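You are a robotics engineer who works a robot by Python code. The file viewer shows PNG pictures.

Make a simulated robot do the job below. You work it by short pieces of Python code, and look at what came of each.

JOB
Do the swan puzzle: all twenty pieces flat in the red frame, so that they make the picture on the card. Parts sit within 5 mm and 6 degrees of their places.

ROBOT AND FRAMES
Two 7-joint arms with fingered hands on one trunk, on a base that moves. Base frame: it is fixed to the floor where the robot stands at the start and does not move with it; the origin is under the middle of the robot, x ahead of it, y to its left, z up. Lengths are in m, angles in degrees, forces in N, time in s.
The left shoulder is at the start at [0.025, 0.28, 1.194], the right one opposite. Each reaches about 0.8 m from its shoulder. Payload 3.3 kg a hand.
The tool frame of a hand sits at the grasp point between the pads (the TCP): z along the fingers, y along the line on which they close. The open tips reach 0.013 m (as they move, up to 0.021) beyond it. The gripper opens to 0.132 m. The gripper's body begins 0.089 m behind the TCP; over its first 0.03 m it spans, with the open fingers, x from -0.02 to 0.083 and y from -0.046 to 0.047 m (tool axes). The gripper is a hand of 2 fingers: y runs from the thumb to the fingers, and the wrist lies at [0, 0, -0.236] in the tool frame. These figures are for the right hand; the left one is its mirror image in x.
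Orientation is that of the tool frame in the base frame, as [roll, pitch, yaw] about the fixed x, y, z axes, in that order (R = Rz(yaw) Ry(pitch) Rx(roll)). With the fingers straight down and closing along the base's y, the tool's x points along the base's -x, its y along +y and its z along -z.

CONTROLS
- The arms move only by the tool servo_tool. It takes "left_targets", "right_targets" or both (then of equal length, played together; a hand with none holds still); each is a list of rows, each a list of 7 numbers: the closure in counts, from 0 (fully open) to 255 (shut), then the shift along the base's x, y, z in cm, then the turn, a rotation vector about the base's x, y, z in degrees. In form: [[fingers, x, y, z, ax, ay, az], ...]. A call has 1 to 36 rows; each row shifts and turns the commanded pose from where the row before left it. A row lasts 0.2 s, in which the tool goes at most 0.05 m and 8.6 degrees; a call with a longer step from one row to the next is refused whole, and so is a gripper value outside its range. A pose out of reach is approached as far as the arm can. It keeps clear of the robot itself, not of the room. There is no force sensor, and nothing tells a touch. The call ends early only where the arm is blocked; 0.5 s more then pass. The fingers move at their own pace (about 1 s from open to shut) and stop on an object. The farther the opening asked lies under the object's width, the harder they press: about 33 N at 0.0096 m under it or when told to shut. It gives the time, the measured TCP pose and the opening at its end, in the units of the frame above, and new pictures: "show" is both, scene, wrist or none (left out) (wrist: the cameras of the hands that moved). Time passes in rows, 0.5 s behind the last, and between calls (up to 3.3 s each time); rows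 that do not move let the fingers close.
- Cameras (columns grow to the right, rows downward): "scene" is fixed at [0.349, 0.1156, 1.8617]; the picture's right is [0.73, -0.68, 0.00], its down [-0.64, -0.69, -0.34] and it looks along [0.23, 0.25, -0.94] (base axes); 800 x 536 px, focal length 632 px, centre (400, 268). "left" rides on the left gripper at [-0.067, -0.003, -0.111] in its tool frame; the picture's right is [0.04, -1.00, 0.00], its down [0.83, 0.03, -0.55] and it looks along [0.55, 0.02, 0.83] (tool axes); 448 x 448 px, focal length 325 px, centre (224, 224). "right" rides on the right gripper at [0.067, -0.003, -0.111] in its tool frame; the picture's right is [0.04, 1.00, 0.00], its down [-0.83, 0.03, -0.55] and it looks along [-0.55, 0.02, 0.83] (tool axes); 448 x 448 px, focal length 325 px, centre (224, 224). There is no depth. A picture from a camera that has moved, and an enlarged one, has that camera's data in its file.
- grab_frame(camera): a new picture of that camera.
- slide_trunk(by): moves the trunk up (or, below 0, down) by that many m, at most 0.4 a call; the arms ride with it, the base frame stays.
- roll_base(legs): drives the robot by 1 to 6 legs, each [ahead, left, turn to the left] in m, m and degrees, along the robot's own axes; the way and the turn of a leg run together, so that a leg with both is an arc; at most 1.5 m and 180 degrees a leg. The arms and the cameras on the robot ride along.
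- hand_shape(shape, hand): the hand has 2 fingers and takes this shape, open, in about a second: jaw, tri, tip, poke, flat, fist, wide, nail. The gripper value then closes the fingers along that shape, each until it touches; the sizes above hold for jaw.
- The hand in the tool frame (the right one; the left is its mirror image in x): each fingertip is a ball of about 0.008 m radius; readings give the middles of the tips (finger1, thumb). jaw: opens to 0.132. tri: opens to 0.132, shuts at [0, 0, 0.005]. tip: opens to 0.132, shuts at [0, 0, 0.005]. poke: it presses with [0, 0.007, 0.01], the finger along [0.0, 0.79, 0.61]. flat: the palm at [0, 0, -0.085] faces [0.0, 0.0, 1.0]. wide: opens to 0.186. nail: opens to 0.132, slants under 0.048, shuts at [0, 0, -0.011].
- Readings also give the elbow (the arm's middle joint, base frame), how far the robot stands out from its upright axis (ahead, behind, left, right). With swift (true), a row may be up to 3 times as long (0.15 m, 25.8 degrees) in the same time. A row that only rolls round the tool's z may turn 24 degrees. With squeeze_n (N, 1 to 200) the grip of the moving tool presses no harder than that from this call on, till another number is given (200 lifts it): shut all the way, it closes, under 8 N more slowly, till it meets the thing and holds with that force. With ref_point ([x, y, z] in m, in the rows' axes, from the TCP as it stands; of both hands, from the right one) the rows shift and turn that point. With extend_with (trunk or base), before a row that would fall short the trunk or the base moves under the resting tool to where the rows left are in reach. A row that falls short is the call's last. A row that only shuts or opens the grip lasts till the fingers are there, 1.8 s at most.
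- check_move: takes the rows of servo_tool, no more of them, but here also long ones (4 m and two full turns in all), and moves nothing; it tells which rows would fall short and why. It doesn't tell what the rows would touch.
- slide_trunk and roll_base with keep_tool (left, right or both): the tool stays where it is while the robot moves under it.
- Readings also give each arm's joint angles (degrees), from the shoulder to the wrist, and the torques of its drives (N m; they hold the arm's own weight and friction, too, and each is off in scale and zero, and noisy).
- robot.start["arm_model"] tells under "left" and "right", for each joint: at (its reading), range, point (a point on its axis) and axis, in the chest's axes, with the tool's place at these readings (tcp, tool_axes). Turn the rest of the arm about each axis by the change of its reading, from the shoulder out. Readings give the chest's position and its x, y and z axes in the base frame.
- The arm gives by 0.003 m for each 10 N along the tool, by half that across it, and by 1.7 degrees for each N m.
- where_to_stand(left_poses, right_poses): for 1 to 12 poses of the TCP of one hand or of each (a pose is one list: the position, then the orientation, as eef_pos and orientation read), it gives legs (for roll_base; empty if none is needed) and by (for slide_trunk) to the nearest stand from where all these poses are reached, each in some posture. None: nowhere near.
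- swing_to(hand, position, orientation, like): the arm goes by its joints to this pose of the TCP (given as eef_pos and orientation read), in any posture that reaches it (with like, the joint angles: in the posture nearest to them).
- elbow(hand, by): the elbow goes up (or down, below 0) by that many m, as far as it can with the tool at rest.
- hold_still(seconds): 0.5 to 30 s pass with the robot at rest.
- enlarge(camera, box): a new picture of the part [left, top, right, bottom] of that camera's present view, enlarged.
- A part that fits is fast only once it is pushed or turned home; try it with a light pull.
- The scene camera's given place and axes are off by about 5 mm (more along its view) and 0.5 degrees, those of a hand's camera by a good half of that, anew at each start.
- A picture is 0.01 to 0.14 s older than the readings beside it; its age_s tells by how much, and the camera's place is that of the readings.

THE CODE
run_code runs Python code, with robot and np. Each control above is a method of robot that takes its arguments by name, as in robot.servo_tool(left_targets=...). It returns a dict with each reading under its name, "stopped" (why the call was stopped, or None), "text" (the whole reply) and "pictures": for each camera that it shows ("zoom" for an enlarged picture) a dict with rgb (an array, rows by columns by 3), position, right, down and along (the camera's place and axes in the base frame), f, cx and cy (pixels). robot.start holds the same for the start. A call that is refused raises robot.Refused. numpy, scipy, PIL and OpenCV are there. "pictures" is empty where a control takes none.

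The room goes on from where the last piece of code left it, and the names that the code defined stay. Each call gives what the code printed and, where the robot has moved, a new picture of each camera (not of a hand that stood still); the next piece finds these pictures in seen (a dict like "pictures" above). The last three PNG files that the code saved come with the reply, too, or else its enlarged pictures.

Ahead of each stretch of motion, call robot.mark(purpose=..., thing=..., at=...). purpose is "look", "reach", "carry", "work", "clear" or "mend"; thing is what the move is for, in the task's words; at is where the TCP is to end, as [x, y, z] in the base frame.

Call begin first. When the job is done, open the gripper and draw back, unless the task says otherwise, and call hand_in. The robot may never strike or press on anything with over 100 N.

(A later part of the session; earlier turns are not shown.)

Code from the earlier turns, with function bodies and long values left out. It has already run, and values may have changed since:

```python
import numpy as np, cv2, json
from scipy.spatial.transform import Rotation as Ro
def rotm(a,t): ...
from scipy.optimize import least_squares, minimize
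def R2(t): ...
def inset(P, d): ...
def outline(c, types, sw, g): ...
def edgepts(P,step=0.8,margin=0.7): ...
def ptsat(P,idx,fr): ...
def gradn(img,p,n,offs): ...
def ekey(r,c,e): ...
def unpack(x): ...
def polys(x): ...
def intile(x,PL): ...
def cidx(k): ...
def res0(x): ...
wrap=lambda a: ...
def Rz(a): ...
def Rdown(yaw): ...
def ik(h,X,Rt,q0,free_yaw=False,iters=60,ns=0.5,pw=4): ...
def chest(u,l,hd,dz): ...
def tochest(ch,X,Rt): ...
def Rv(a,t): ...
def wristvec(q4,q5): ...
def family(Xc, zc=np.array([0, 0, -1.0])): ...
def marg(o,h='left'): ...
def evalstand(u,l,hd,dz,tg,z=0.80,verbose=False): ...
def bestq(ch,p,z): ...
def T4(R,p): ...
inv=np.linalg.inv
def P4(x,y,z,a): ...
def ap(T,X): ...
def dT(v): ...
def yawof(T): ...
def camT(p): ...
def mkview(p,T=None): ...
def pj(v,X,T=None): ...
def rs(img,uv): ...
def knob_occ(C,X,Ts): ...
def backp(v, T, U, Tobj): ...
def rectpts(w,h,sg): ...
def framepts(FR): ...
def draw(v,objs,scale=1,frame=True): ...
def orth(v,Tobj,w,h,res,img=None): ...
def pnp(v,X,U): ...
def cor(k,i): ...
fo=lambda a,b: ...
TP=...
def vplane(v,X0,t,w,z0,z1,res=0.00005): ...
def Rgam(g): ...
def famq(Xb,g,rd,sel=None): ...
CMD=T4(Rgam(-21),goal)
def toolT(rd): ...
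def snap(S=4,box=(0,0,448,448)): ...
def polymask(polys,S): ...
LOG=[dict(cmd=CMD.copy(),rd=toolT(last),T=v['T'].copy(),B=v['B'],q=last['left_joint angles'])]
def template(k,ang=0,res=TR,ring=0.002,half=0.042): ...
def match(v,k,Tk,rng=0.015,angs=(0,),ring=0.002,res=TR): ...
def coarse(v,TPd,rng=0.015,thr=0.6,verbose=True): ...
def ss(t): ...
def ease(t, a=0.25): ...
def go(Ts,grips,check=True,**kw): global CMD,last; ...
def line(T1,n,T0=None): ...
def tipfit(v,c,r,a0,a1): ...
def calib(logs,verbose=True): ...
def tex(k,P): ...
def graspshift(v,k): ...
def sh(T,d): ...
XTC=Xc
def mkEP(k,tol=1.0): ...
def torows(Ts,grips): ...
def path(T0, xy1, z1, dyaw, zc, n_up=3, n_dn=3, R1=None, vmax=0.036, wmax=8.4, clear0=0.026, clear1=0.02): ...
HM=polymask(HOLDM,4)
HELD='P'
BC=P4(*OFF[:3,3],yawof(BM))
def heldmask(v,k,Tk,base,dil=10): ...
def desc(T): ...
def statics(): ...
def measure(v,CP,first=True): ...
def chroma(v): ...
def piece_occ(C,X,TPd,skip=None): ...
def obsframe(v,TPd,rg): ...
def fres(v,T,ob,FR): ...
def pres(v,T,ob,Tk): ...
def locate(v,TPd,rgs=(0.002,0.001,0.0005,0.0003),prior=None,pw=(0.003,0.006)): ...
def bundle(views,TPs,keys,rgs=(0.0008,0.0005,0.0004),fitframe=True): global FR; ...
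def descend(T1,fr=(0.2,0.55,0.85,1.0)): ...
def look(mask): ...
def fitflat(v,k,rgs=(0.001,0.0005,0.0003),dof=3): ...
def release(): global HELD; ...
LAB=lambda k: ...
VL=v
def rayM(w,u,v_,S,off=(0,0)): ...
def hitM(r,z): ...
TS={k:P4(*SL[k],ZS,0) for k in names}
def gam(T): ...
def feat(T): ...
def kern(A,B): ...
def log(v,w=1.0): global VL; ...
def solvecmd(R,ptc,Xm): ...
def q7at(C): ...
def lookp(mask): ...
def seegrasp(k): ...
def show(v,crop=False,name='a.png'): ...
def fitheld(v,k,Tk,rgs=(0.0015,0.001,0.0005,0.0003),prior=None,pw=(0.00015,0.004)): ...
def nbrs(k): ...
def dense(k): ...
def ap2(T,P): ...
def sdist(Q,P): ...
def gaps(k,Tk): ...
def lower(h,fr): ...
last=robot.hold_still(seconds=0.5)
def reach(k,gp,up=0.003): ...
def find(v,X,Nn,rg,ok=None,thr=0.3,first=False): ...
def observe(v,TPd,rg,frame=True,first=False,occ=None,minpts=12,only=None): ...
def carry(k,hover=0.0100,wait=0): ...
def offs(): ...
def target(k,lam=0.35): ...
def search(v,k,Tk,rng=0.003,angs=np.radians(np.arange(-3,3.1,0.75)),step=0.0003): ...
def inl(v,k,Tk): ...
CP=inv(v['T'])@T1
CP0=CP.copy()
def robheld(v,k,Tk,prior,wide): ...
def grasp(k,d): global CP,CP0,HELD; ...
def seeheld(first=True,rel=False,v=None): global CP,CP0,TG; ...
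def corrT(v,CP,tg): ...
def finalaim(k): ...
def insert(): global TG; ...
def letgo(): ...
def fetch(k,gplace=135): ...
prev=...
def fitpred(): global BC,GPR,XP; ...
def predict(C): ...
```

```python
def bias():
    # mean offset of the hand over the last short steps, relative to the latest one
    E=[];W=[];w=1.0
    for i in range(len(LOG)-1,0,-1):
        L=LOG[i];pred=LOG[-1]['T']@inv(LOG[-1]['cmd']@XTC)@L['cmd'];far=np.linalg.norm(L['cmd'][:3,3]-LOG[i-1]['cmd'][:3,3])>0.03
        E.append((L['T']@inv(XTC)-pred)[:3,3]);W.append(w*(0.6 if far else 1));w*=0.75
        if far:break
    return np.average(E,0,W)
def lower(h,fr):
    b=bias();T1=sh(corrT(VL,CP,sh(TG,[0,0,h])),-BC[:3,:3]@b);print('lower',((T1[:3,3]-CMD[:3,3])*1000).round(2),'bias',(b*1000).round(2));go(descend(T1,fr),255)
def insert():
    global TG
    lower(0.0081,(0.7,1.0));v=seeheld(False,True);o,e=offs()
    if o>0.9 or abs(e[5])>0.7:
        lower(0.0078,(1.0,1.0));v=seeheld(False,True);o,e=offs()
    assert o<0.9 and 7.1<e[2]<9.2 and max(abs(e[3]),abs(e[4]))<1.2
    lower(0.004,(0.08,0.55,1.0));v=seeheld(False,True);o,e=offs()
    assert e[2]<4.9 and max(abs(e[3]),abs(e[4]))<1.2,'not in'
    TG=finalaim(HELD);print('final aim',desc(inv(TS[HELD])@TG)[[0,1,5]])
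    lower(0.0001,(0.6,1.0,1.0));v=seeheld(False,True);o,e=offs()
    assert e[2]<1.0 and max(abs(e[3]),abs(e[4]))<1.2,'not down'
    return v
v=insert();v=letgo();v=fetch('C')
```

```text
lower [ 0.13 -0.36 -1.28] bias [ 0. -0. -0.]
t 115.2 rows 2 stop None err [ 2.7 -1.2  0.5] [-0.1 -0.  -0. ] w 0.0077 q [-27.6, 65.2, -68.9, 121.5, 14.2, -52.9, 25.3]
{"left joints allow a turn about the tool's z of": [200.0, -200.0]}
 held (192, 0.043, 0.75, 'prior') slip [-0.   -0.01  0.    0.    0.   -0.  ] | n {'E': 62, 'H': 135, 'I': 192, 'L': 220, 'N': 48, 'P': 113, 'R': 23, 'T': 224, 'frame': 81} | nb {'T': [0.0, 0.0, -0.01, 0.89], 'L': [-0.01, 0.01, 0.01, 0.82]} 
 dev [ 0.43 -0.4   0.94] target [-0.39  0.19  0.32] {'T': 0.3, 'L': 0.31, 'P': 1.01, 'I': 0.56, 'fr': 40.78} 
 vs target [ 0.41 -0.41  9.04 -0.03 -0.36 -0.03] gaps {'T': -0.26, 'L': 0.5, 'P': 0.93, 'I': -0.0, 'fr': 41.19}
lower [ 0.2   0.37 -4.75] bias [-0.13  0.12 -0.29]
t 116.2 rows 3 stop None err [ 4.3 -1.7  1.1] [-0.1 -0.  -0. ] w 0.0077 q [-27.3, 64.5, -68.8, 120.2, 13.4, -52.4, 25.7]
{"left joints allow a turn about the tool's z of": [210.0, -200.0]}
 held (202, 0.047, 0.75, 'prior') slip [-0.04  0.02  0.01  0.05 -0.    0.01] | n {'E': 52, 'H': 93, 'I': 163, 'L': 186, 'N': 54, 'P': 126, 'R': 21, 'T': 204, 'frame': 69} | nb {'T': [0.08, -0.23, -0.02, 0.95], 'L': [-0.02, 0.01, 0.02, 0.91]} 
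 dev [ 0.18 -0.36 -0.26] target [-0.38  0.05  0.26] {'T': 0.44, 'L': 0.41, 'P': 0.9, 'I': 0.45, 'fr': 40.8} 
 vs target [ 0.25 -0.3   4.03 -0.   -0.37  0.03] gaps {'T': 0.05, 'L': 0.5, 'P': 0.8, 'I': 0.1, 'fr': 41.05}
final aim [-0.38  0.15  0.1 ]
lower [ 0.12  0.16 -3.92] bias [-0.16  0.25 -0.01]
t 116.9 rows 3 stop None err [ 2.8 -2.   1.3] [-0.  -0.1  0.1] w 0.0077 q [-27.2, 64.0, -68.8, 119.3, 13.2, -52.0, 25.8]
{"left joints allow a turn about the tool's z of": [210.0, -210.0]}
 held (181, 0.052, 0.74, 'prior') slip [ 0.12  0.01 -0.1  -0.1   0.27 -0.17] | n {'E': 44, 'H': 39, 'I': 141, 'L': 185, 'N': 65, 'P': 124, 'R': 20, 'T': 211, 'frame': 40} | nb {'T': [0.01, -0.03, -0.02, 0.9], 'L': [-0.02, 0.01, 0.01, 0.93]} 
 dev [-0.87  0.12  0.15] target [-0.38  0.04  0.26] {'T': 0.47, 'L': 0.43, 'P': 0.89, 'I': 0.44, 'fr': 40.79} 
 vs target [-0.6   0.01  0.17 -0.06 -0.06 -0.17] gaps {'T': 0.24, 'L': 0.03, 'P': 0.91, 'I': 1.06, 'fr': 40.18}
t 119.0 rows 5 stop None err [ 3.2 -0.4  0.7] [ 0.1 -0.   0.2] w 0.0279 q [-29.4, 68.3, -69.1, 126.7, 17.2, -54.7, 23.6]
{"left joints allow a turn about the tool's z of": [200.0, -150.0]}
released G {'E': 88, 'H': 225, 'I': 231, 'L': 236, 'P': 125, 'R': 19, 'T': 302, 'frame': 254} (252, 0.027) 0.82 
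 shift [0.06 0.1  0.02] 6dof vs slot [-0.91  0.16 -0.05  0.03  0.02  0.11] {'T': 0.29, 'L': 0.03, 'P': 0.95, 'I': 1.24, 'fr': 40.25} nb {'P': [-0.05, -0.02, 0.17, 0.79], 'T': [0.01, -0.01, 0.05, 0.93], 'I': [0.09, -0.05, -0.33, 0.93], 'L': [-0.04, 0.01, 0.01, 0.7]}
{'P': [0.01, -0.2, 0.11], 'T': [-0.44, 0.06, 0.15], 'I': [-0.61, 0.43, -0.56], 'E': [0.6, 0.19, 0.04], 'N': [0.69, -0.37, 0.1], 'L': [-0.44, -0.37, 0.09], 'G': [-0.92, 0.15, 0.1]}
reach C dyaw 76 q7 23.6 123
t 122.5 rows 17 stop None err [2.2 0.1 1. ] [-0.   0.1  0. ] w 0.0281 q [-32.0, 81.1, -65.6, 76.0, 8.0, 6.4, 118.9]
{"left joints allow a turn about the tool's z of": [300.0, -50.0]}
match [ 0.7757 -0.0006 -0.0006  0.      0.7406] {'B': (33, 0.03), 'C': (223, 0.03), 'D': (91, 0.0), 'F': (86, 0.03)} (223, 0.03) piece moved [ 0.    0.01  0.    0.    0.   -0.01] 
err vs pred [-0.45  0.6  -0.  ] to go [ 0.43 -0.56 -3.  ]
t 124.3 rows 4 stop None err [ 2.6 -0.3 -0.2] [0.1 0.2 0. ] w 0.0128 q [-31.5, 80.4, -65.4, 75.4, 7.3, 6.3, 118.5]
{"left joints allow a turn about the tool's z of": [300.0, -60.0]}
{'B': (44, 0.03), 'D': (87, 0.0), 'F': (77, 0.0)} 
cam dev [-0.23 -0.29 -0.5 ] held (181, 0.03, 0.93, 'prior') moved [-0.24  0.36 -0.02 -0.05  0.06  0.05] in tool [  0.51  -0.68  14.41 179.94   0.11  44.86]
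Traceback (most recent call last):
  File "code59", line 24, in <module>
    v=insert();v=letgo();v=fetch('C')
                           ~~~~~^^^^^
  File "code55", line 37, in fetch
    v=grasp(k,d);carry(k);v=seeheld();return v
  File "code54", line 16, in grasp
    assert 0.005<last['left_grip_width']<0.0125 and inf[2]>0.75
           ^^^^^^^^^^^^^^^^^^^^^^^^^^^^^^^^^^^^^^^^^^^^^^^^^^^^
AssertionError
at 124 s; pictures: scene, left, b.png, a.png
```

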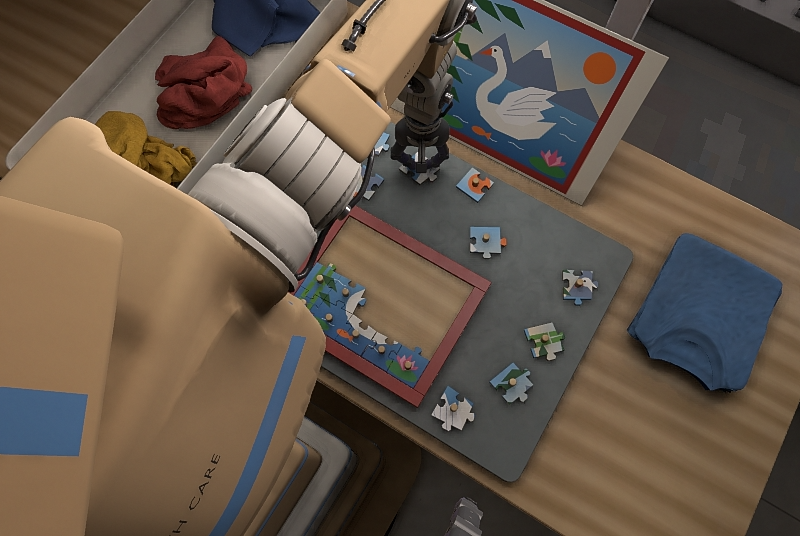

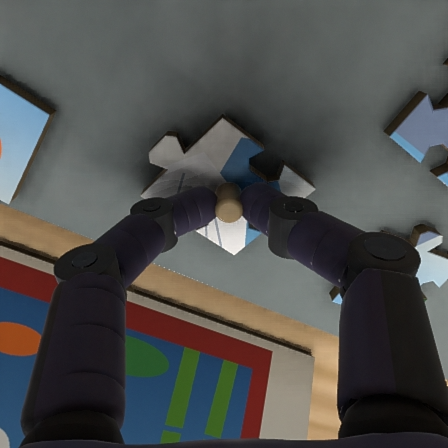

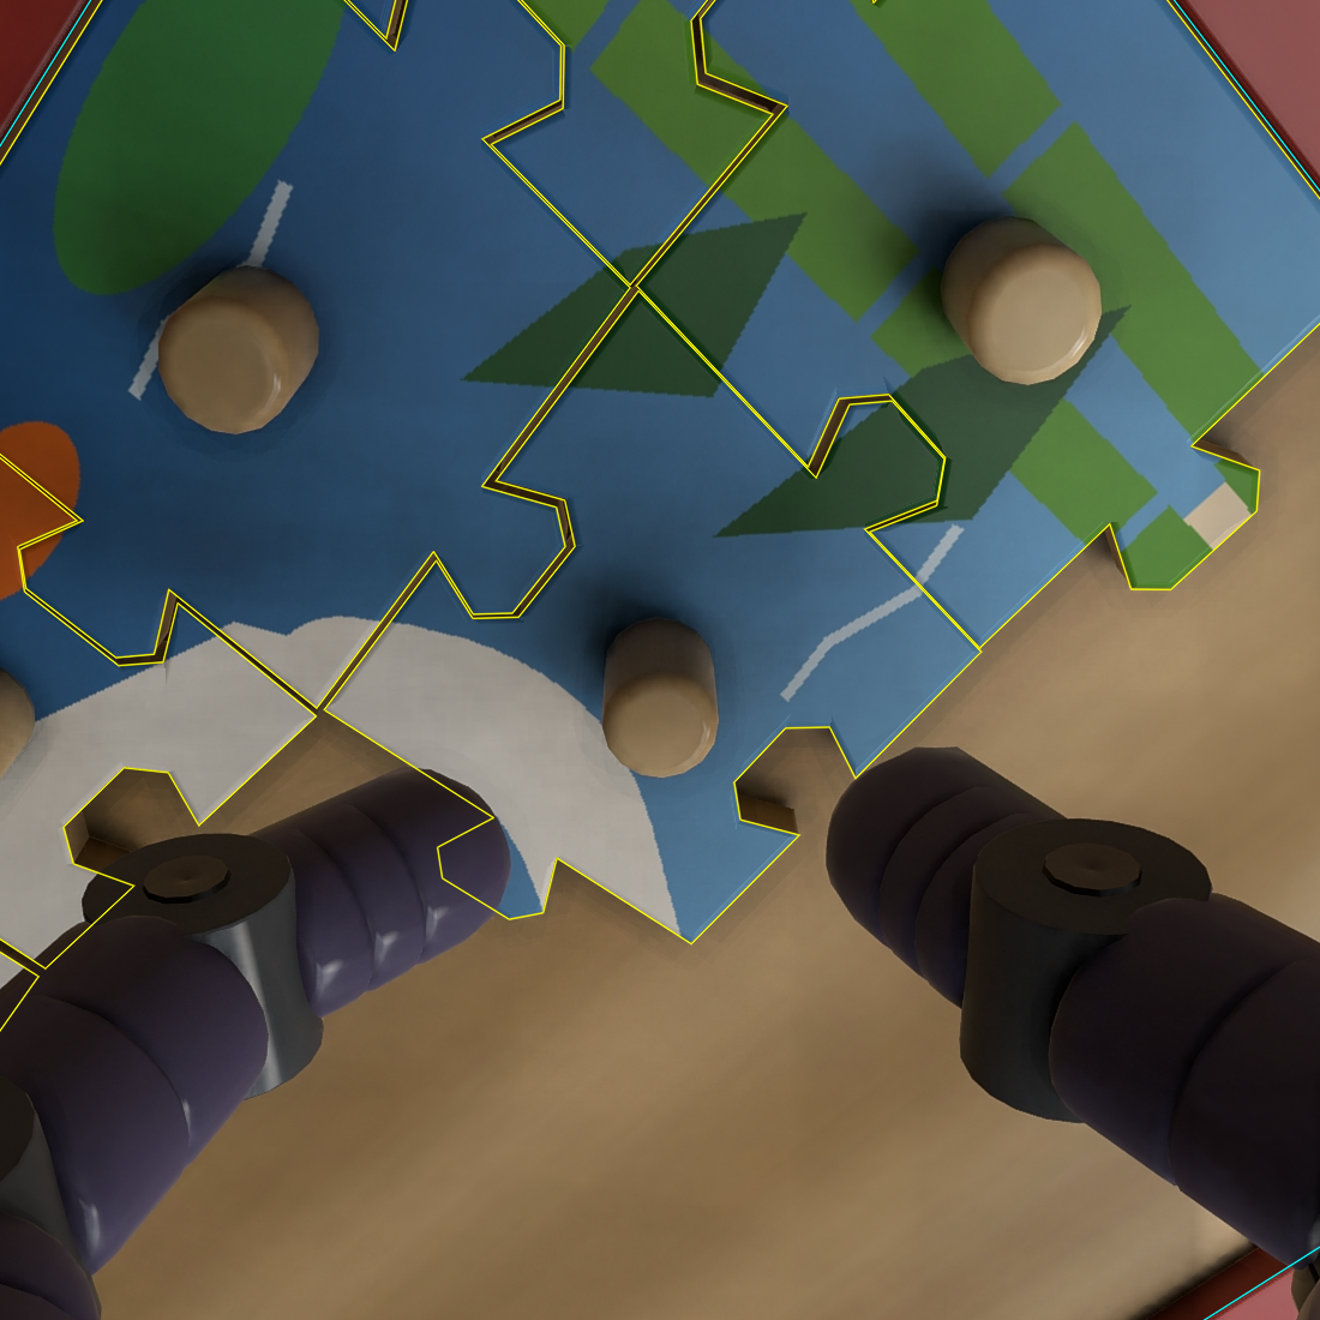

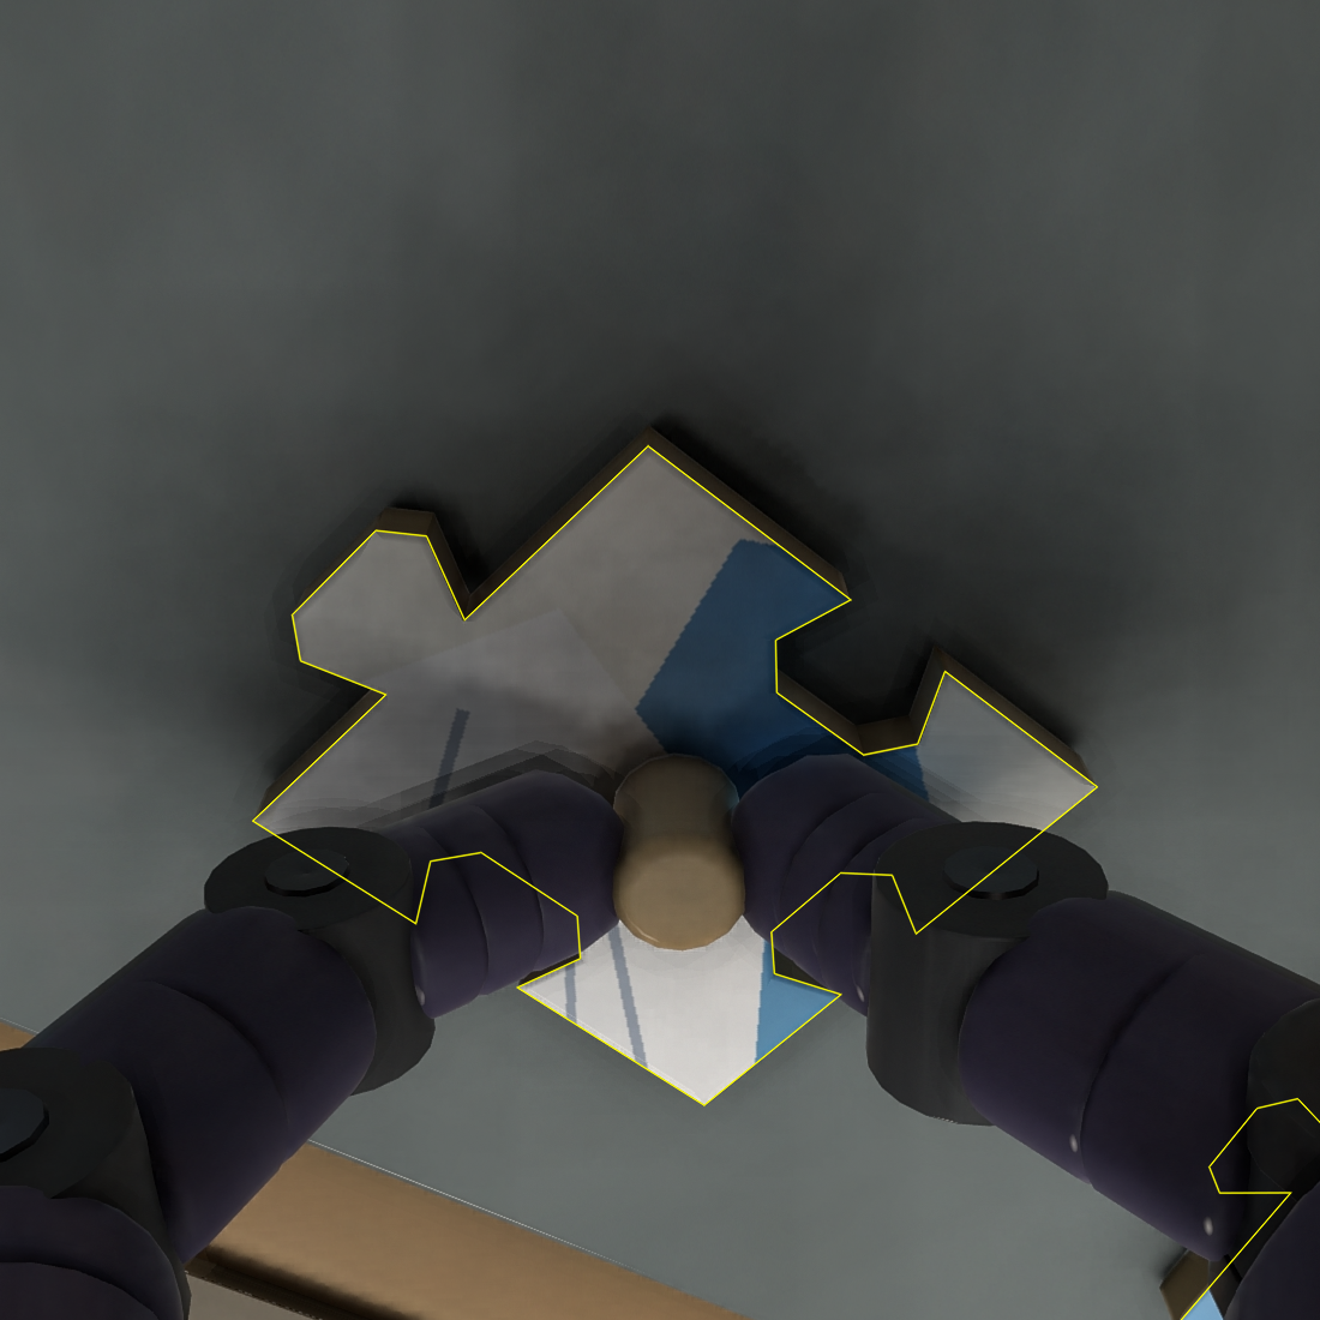

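```python
def grasp(k,d):
    global HELD,CP,CP0
    C=sh(CMD,BC[:3,:3]@d);go([C]+[C.copy() for _ in range(3)],[200,255,255,255],squeeze_n=8);HELD=k
    v=lookp(HM);v['T']=VL['T'].copy();v['T'][:3,3]+=d;T0=v['T'].copy()
    Tk,inf=robheld(v,k,TP[k],TP[k],True);v['mask']=heldmask(v,k,Tk,HM,6)
    info=locate(v,statics(),(0.0015,0.001,0.0005,0.0003),pw=(0.0005,0.0015));v['mask']=HM
    Tk,inf=robheld(v,k,v['T']@inv(T0)@Tk,TP[k],False);CP=inv(v['T'])@Tk;CP0=CP.copy()
    print({a:b[0] for a,b in info.items()},'cam dev',((v['T']@inv(XTC)-T0@inv(XTC))[:3,3]*1000).round(2),'held',inf,'moved',desc(inv(TP[k])@Tk),'in tool',desc(XTC@CP));log(v,0.5);show(v,True)
    assert 0.005<last['left_grip_width']<0.0155 and inf[2]>0.7
    return v
def fetch(k,gplace=135):
    rot=wrap(-np.degrees(yawof(TP[k])));reach(k,(gplace-rot)%360);v,d=seegrasp(k)
    if not(np.hypot(d[0],d[1])<0.005 and -0.006<d[2]<0.001 and inl(v,k,TP[k])>0.7): show(v,False,'c.png');raise Exception('grasp view')
    v=grasp(k,d);carry(k,wait=2 if last['left_grip_width']>0.0105 else 0);v=seeheld();return v
carry('C',wait=2);v=seeheld()
```

```text
carry C rot -76 q7 118.5 33 gamma 135
t 128.8 rows 22 stop None err [ 3.2  0.8 -0.3] [ 0.1 -0.   0.1] w 0.0121 q [-19.2, 65.5, -60.0, 122.0, -14.4, -54.6, 44.9]
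{"left joints allow a turn about the tool's z of": [220.0, -190.0]}
 held (181, 0.026, 0.93, 'free') slip [-0.4   0.36 -0.35  1.03  1.25 -0.01] | n {'E': 183, 'G': 272, 'H': 112, 'I': 256, 'L': 75, 'N': 43, 'Q': 15, 'R': 42, 'T': 151, 'frame': 48} | nb {'I': [-0.0, -0.0, 0.01, 0.94], 'G': [0.01, 0.01, -0.03, 0.96]} 
 dev [0.59 0.28 0.01] target [-0.47  0.42  0.13] {'I': 0.36, 'G': 0.35, 'T': 1.17, 'E': 1.94, 'fr': 42.66} 
 vs target [ 0.19  0.65  9.67  0.96  1.23 -0.03] gaps {'I': 0.24, 'G': -0.33, 'T': 1.81, 'E': 2.22, 'fr': 43.31}
at 129 s; pictures: scene, left, a.png
```

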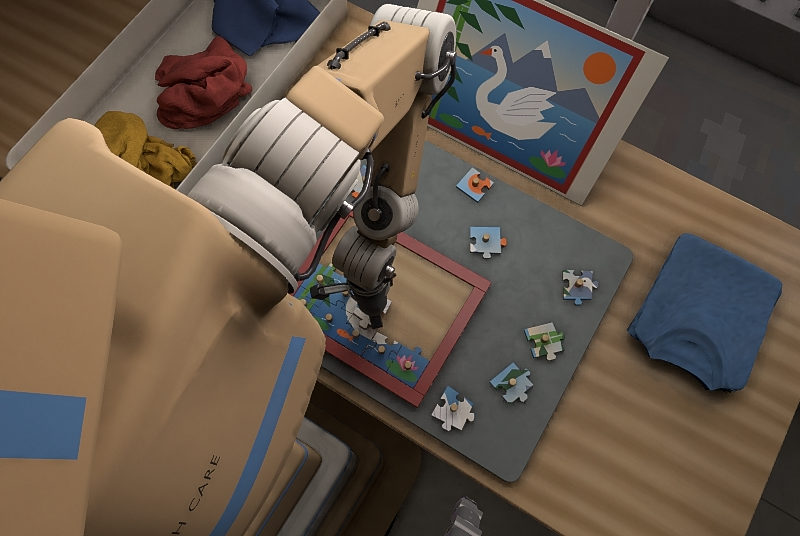

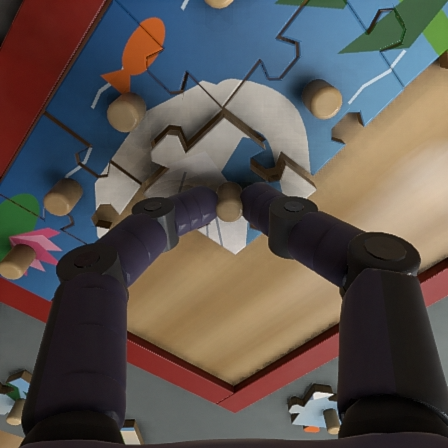

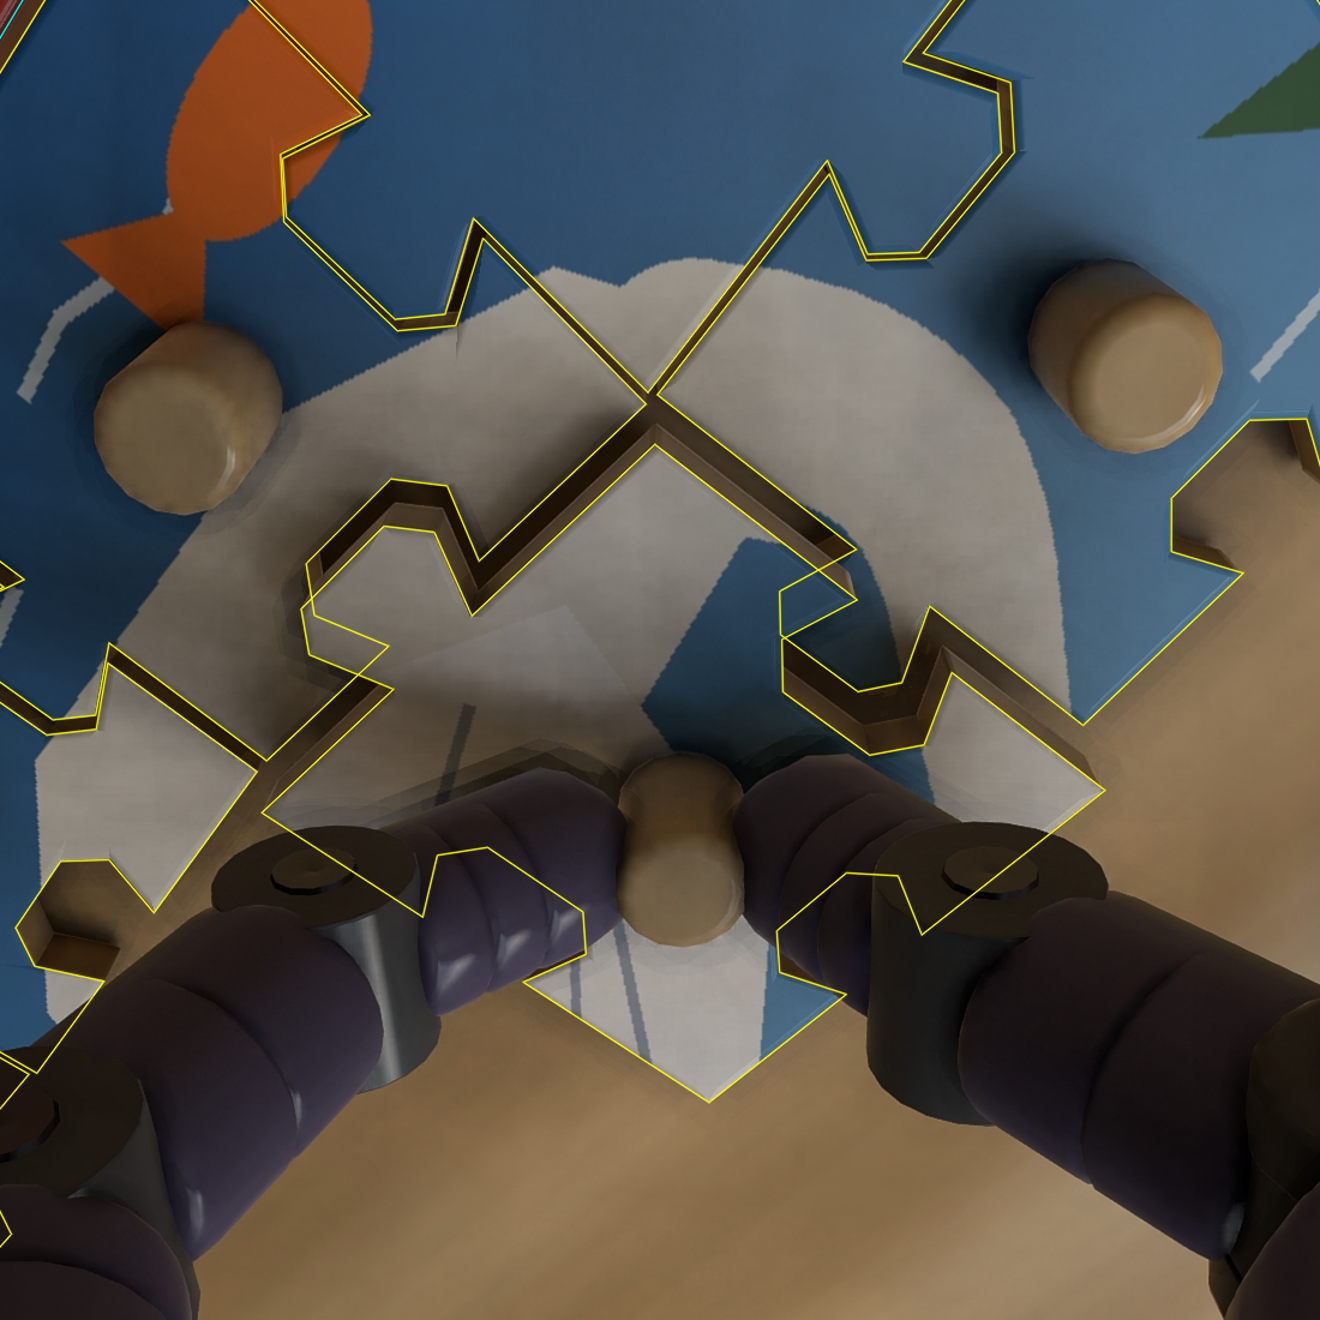

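```python
v=insert();v=letgo();v=fetch('S')
```

```text
lower [-0.52  0.38 -1.54] bias [-0. -0. -0.]
t 129.4 rows 2 stop None err [ 2.2 -2.1  0.6] [0.1 0.1 0.1] w 0.0121 q [-20.9, 65.8, -60.9, 121.4, -7.8, -52.6, 40.2]
{"left joints allow a turn about the tool's z of": [220.0, -190.0]}
 held (181, 0.03, 0.93, 'prior') slip [-0.   -0.01  0.    0.   -0.   -0.01] | n {'E': 178, 'G': 262, 'H': 91, 'I': 210, 'L': 74, 'N': 45, 'Q': 20, 'R': 42, 'T': 150, 'frame': 40} | nb {'I': [0.01, 0.01, -0.01, 0.94], 'G': [0.0, 0.0, 0.01, 0.86]} 
 dev [ 0.13 -0.52 -0.71] target [-0.46  0.43  0.13] {'I': 0.36, 'G': 0.35, 'T': 1.18, 'E': 1.94, 'fr': 42.67} 
 vs target [ 0.11 -0.54  7.39 -0.05 -0.08  0.06] gaps {'I': -0.19, 'G': 0.06, 'T': 0.96, 'E': 1.6, 'fr': 42.14}
lower [ 0.35  0.19 -3.61] bias [-0.03  0.16  0.22]
t 130.3 rows 3 stop None err [ 2.  -0.5 -0. ] [0.1 0.1 0.1] w 0.0108 q [-21.0, 65.3, -61.1, 120.4, -7.2, -52.1, 39.4]
{"left joints allow a turn about the tool's z of": [220.0, -200.0]}
 held (182, 0.029, 0.94, 'free') slip [ 0.18 -0.21 -0.24 -1.48 -1.56 -0.01] | n {'E': 155, 'G': 212, 'H': 84, 'I': 206, 'L': 72, 'N': 40, 'R': 43, 'T': 154, 'frame': 32} | nb {'I': [-0.01, -0.01, 0.01, 0.96], 'G': [0.01, 0.04, 0.1, 0.95]} 
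 dev [-0.69  0.07 -0.34] target [-0.46  0.47  0.09] {'I': 0.42, 'G': 0.4, 'T': 1.21, 'E': 1.97, 'fr': 42.7} 
 vs target [-0.48 -0.33  3.2  -1.55 -1.66  0.01] gaps {'I': 0.06, 'G': 0.48, 'T': 0.68, 'E': 2.31, 'fr': 42.39}
Traceback (most recent call last):
  File "code61", line 1, in <module>
    v=insert();v=letgo();v=fetch('S')
  File "code59", line 19, in insert
    assert e[2]<4.9 and max(abs(e[3]),abs(e[4]))<1.2,'not in'
           ^^^^^^^^^^^^^^^^^^^^^^^^^^^^^^^^^^^^^^^^^
AssertionError: not in
at 130 s; pictures: scene, left, a.png
```

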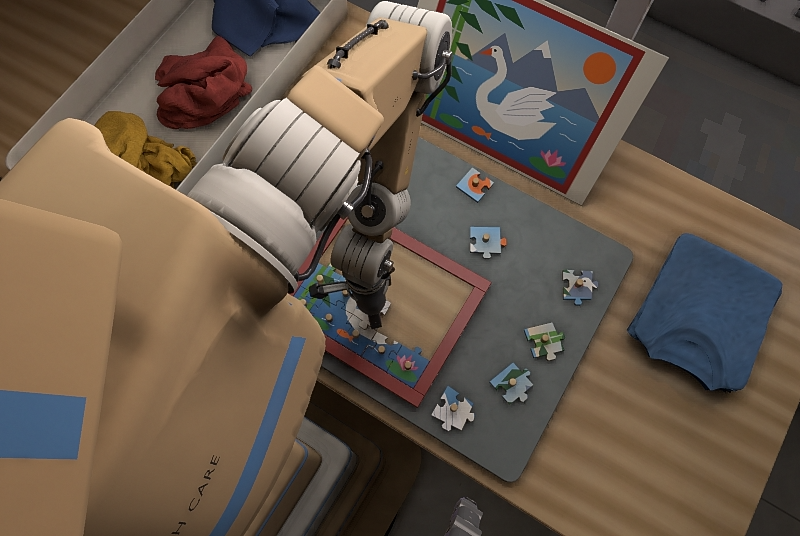

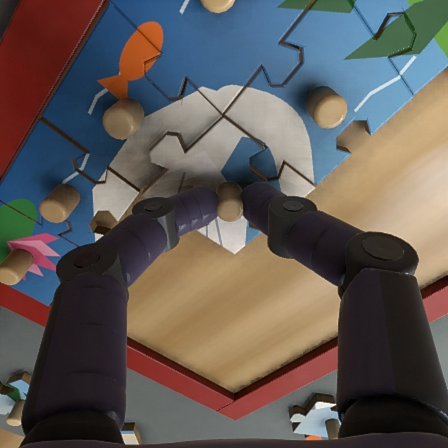

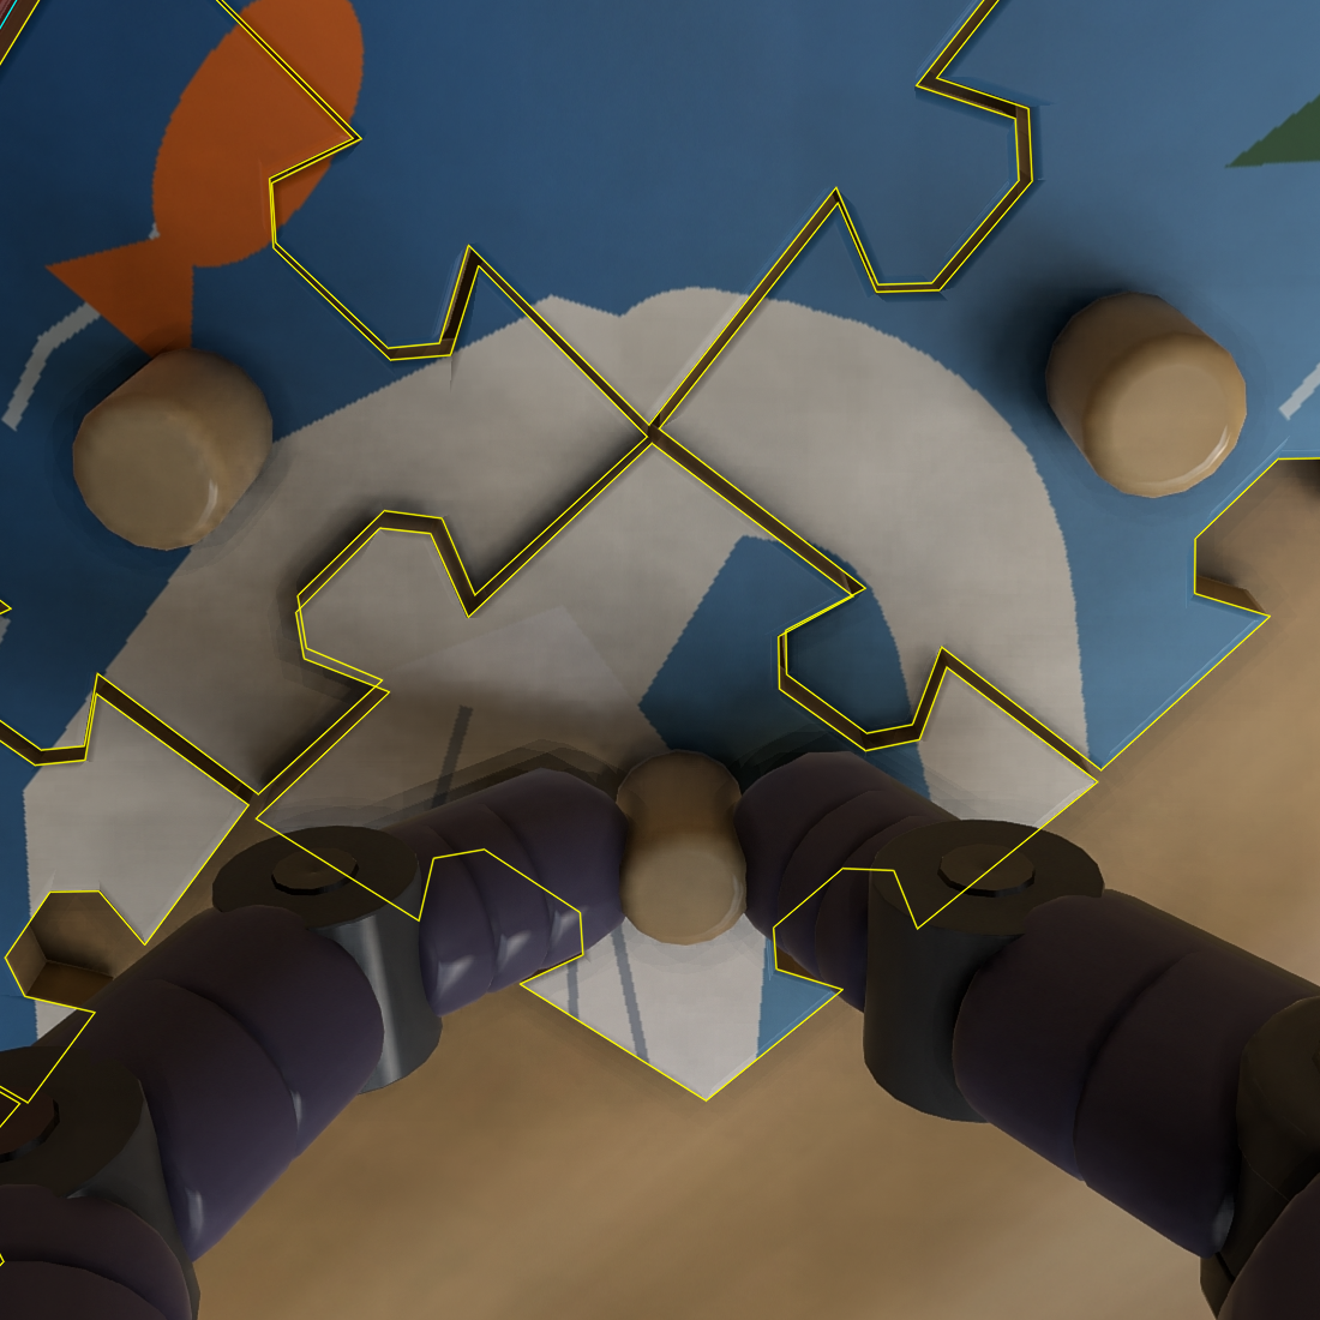

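```python
def finish():
    global TG
    TG=finalaim(HELD);print('final aim',desc(inv(TS[HELD])@TG)[[0,1,5]])
    lower(0.0001,(0.6,1.0,1.0));v=seeheld(False,True);o,e=offs()
    assert e[2]<1.2 and max(abs(e[3]),abs(e[4]))<2.2,'not down'
    return v
def insert():
    o,e=offs();tl=np.hypot(e[3],e[4])
    lower(0.0084,(0.7,1.0));v=seeheld(False,True);o,e=offs()
    if o>0.9 or abs(e[5])>0.7:
        lower(0.0080,(1.0,1.0));v=seeheld(False,True);o,e=offs()
    assert o<0.9 and 7.0<e[2]<9.6 and max(abs(e[3]),abs(e[4]))<1.5
    lower(0.004,(0.08,0.55,1.0));v=seeheld(False,True);o,e=offs()
    assert e[2]+0.65*np.hypot(e[3],e[4])<5.8,'not in'
    return finish()
v=finish();v=letgo();v=fetch('S')
```

```text
final aim [-0.1   0.31  0.04]
lower [-0.02 -0.97 -3.42] bias [0.35 0.04 0.29]
t 131.1 rows 3 stop None err [ 3.6 -0.6  1. ] [-0.1  0.2  0.1] w 0.0108 q [-18.8, 63.8, -60.0, 119.8, -14.5, -54.4, 44.2]
{"left joints allow a turn about the tool's z of": [230.0, -200.0]}
 held (183, 0.031, 0.95, 'prior') slip [-0.03 -0.    0.    0.03  0.03 -0.02] | n {'E': 129, 'G': 210, 'H': 78, 'I': 162, 'L': 70, 'N': 34, 'R': 27, 'T': 148, 'frame': 54} | nb {'I': [0.23, -0.05, -0.22, 0.94], 'G': [-0.01, 0.02, -0.01, 0.97]} 
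 dev [0.48 0.38 0.37] target [-0.31  0.5   0.19] {'I': 0.35, 'G': 0.38, 'T': 1.33, 'E': 1.84, 'fr': 42.74} 
 vs target [ 0.3   0.15  0.19 -0.12 -0.15 -0.13] gaps {'I': 0.39, 'G': 0.1, 'T': 1.64, 'E': 1.71, 'fr': 42.87}
t 133.2 rows 5 stop None err [ 3.1 -1.8  0.7] [-0.1  0.2  0.1] w 0.029 q [-19.1, 68.2, -58.8, 127.5, -19.0, -57.5, 50.1]
{"left joints allow a turn about the tool's z of": [230.0, -170.0]}
released C {'E': 220, 'G': 286, 'H': 136, 'I': 283, 'L': 102, 'N': 98, 'Q': 77, 'R': 29, 'S': 30, 'T': 152, 'frame': 254} (278, 0.026) 0.97 
 shift [-0.16  0.1   0.04] 6dof vs slot [-0.19  0.72  0.09 -0.1   0.26  0.13] {'I': 0.43, 'G': 0.09, 'T': 1.56, 'E': 1.84, 'fr': 42.98} nb {'T': [0.06, 0.01, 0.02, 0.98], 'I': [0.02, -0.01, 0.03, 0.96], 'E': [-0.07, 0.01, -0.0, 0.99], 'G': [0.01, 0.01, 0.03, 0.91]}
{'T': [-0.38, 0.07, 0.17], 'I': [-0.35, 0.37, -0.74], 'E': [0.53, 0.2, 0.04], 'N': [0.69, -0.37, 0.1], 'L': [-0.44, -0.37, 0.09], 'G': [-0.89, 0.22, 0.21], 'C': [-0.16, 0.74, 0.1]}
reach S dyaw -269 q7 50.1 -170
Traceback (most recent call last):
  File "code62", line 17, in <module>
    v=finish();v=letgo();v=fetch('S')
                           ~~~~~^^^^^
  File "code60", line 13, in fetch
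    rot=wrap(-np.degrees(yawof(TP[k])));reach(k,(gplace-rot)%360);v,d=seegrasp(k)
                                        ~~~~~^^^^^^^^^^^^^^^^^^^^
  File "code46", line 21, in reach
    go(Ts+[Ts[-1].copy()],200)
    ~~^^^^^^^^^^^^^^^^^^^^^^^^
  File "code26", line 17, in go
    c=robot.check_move(left_targets=rows)['text']
      ~~~~~~~~~~~~~~~~^^^^^^^^^^^^^^^^^^^
Refused: the rows must be a list of 1 to 36 entries
at 133 s; pictures: scene, left, a.png, b.png
```

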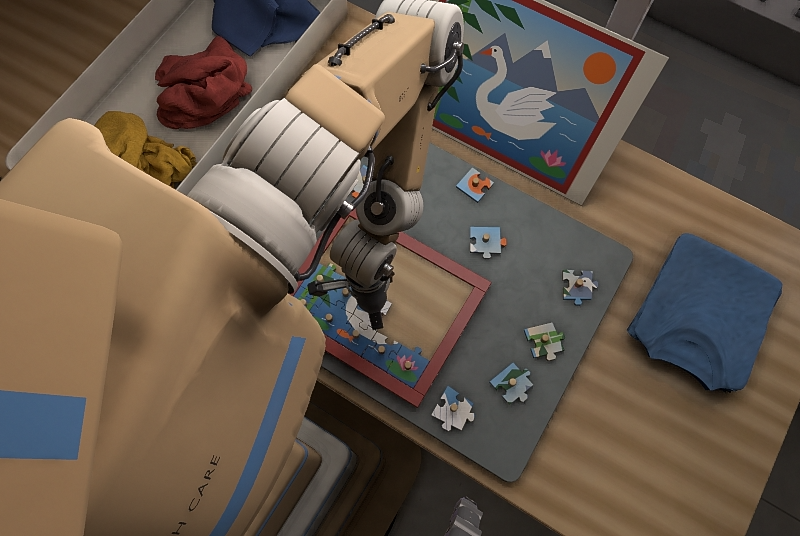

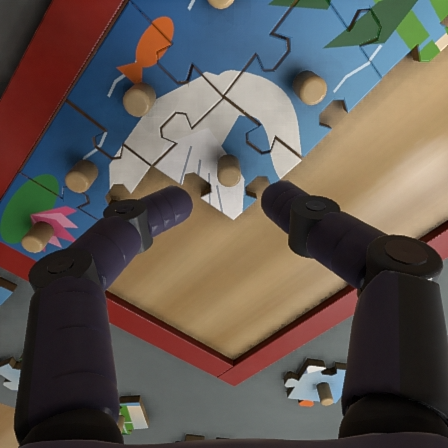

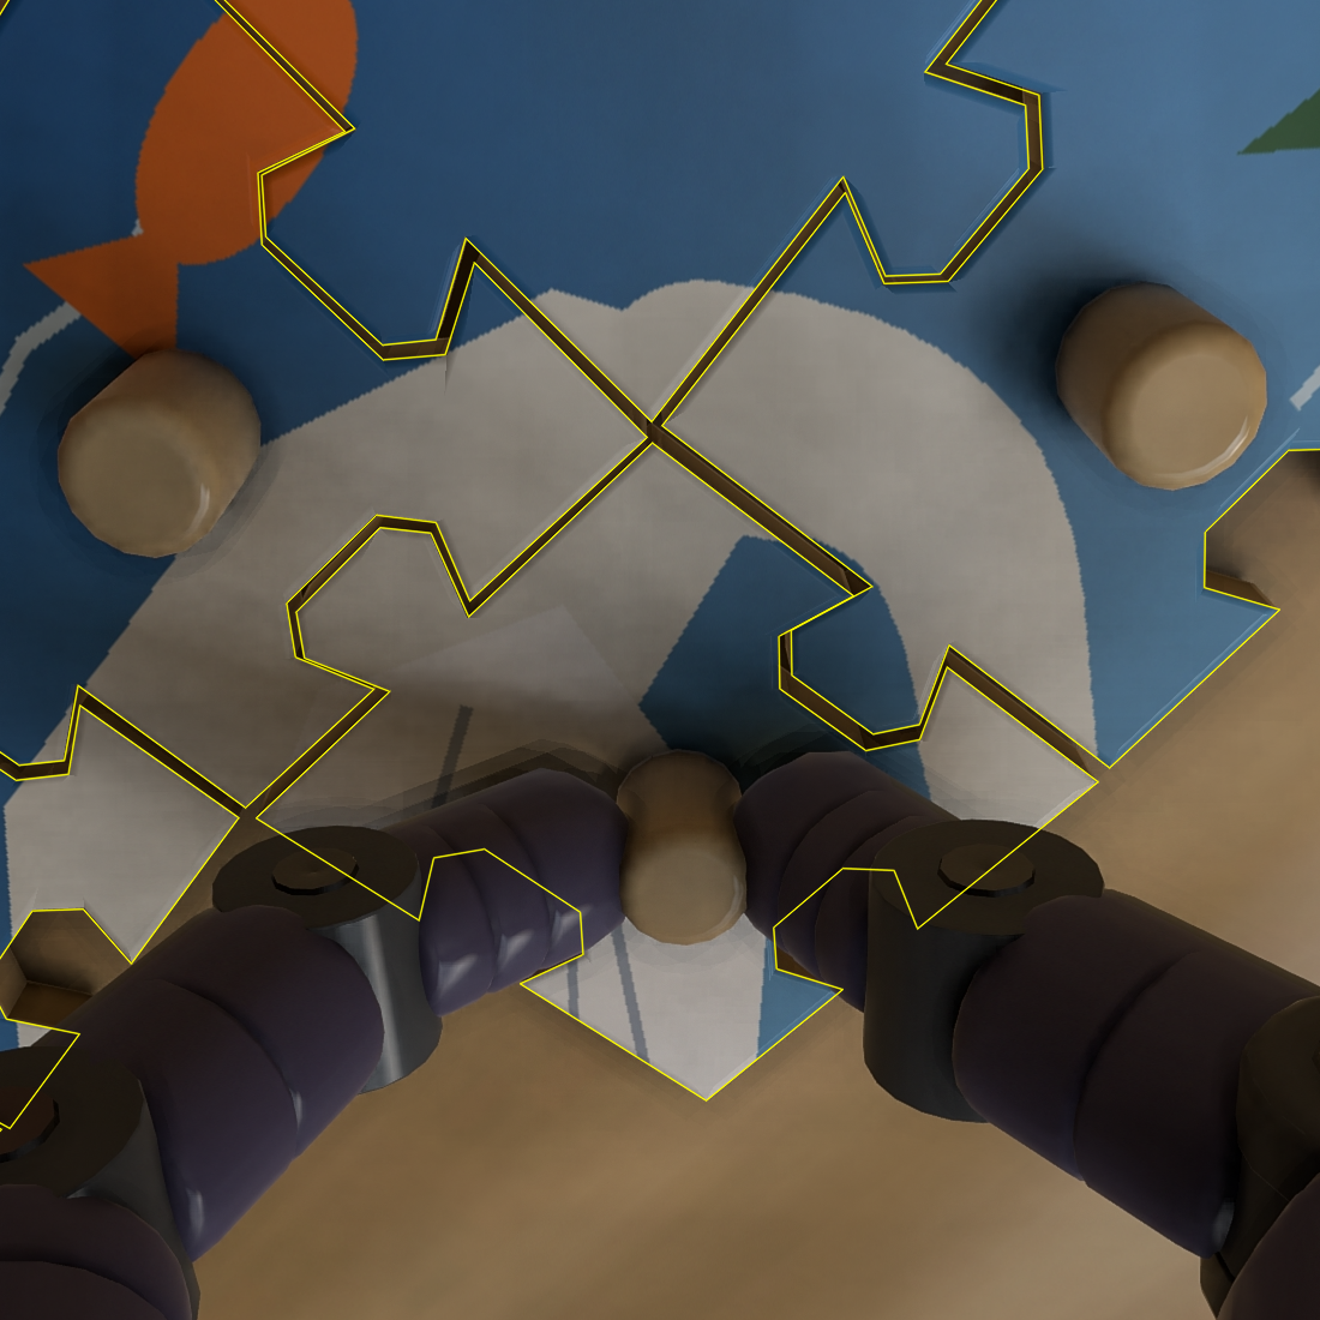

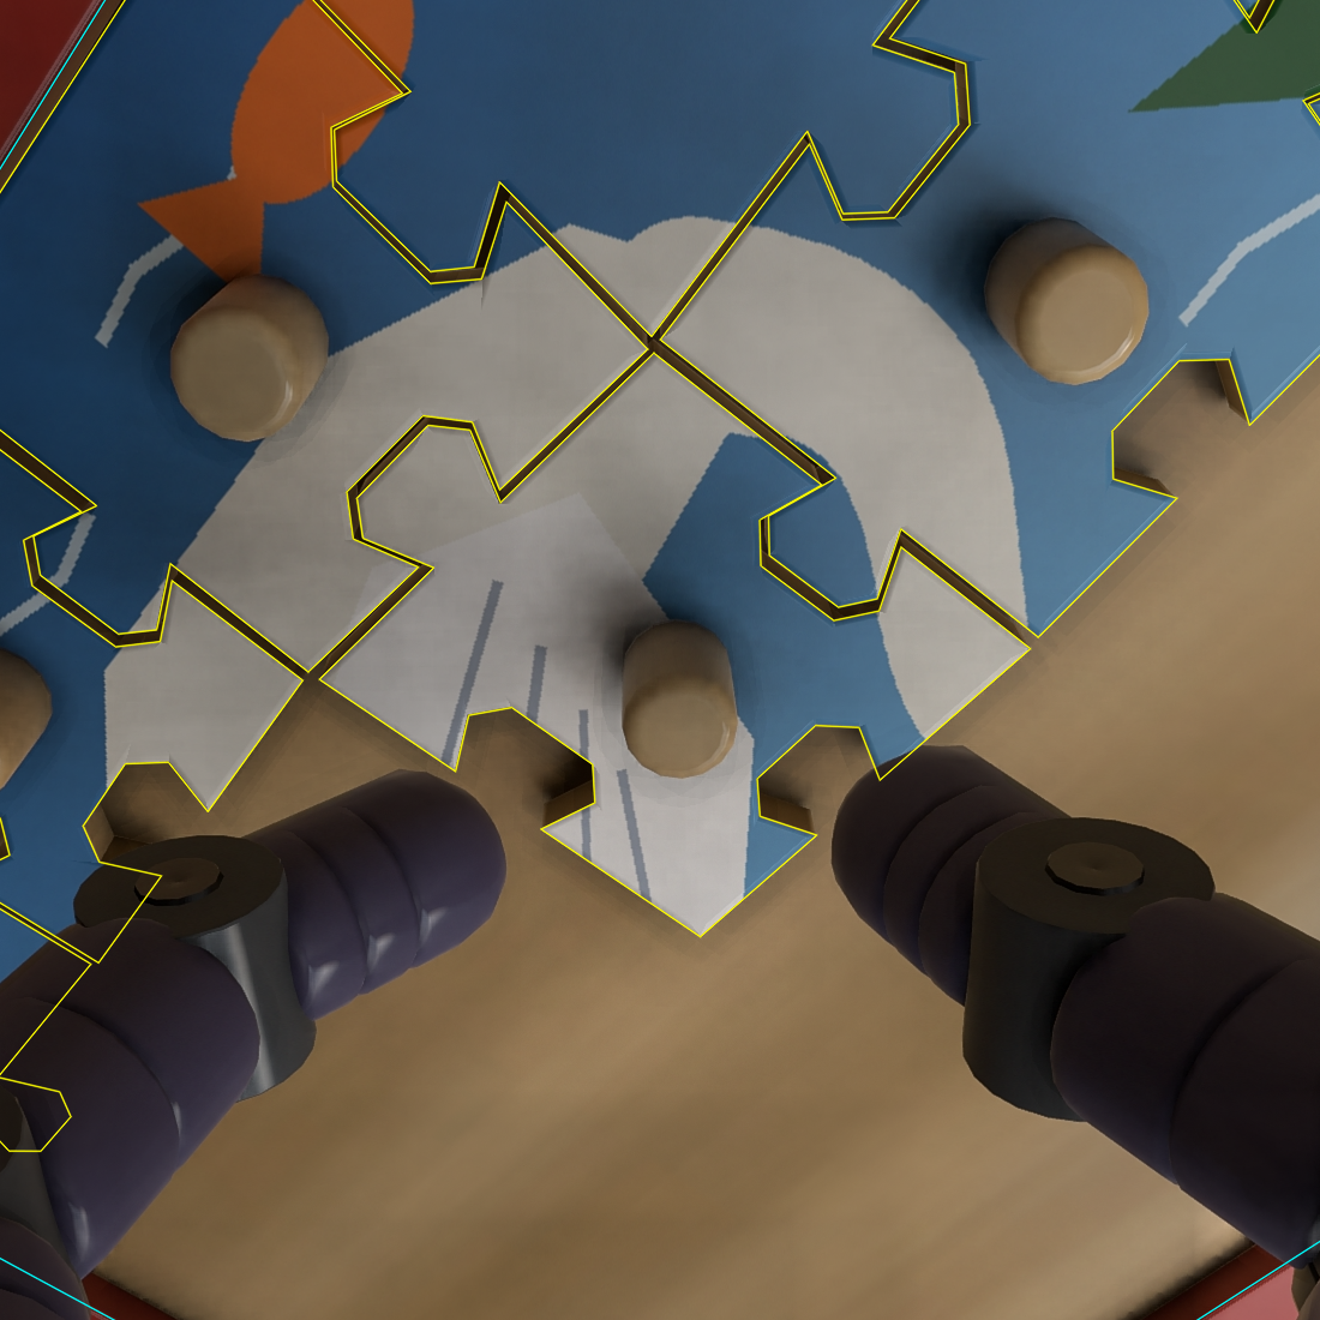

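```python
v=fetch('S',97)
```

```text
reach S dyaw 53 q7 50.1 153
t 136.1 rows 14 stop None err [ 4.3 -2.4  0.2] [0.3 0.  0.1] w 0.0291 q [31.2, 40.0, -71.4, 96.1, -67.1, -43.6, 137.7]
{"left joints allow a turn about the tool's z of": [340.0, -40.0]}
match [ 0.8488 -0.0009  0.0012  0.      0.7273] {'N': (39, 0.0), 'Q': (64, 0.02), 'R': (88, 0.03), 'S': (209, 0.03), 'frame': (164, 0.03)} (209, 0.032) piece moved [ 0.01  0.    0.    0.    0.   -0.01] 
err vs pred [1.25 0.77 0.33] to go [-1.17 -0.83 -3.33]
t 137.8 rows 4 stop None err [ 2.9 -0.5  0.9] [0.3 0.1 0. ] w 0.0108 q [30.8, 39.8, -71.6, 95.7, -66.2, -43.9, 137.0]
{"left joints allow a turn about the tool's z of": [340.0, -60.0]}
{'N': 40, 'Q': 19, 'R': 88, 'frame': 155} cam dev [-0.37 -0.76  0.16] held (180, 0.033, 0.97, 'prior') moved [-0.83 -0.97  0.05 -0.08 -0.04  1.04] in tool [  0.07   0.73  14.99 179.54  -0.     5.73]
carry S rot -93 q7 137.0 3 gamma 96
t 142.9 rows 24 stop None err [ 4.4 -0.9  0.4] [0.2 0.4 0.3] w 0.01 q [17.6, 66.0, -88.9, 120.2, -29.7, -50.1, 29.4]
{"left joints allow a turn about the tool's z of": [210.0, -150.0]}
 held (177, 0.026, 0.97, 'free') slip [-0.11  0.67  0.23 -0.96 -0.12 -1.71] | n {'C': 215, 'E': 151, 'I': 204, 'N': 109, 'Q': 93, 'R': 189, 'frame': 142} | nb {'E': [0.02, -0.02, 0.0, 0.94], 'C': [-0.0, -0.0, -0.01, 0.97]} 
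 dev [-0.27  0.43 -0.2 ] target [ 0.45  0.68 -0.08] {'E': 0.36, 'C': 0.34, 'I': 1.72, 'N': 1.91, 'fr': 42.94} 
 vs target [-0.39  1.1  10.03 -1.72 -0.03 -1.54] gaps {'E': -1.28, 'C': -1.3, 'I': 3.09, 'N': 2.92, 'fr': 44.12}
at 143 s; pictures: scene, left, a.png
```

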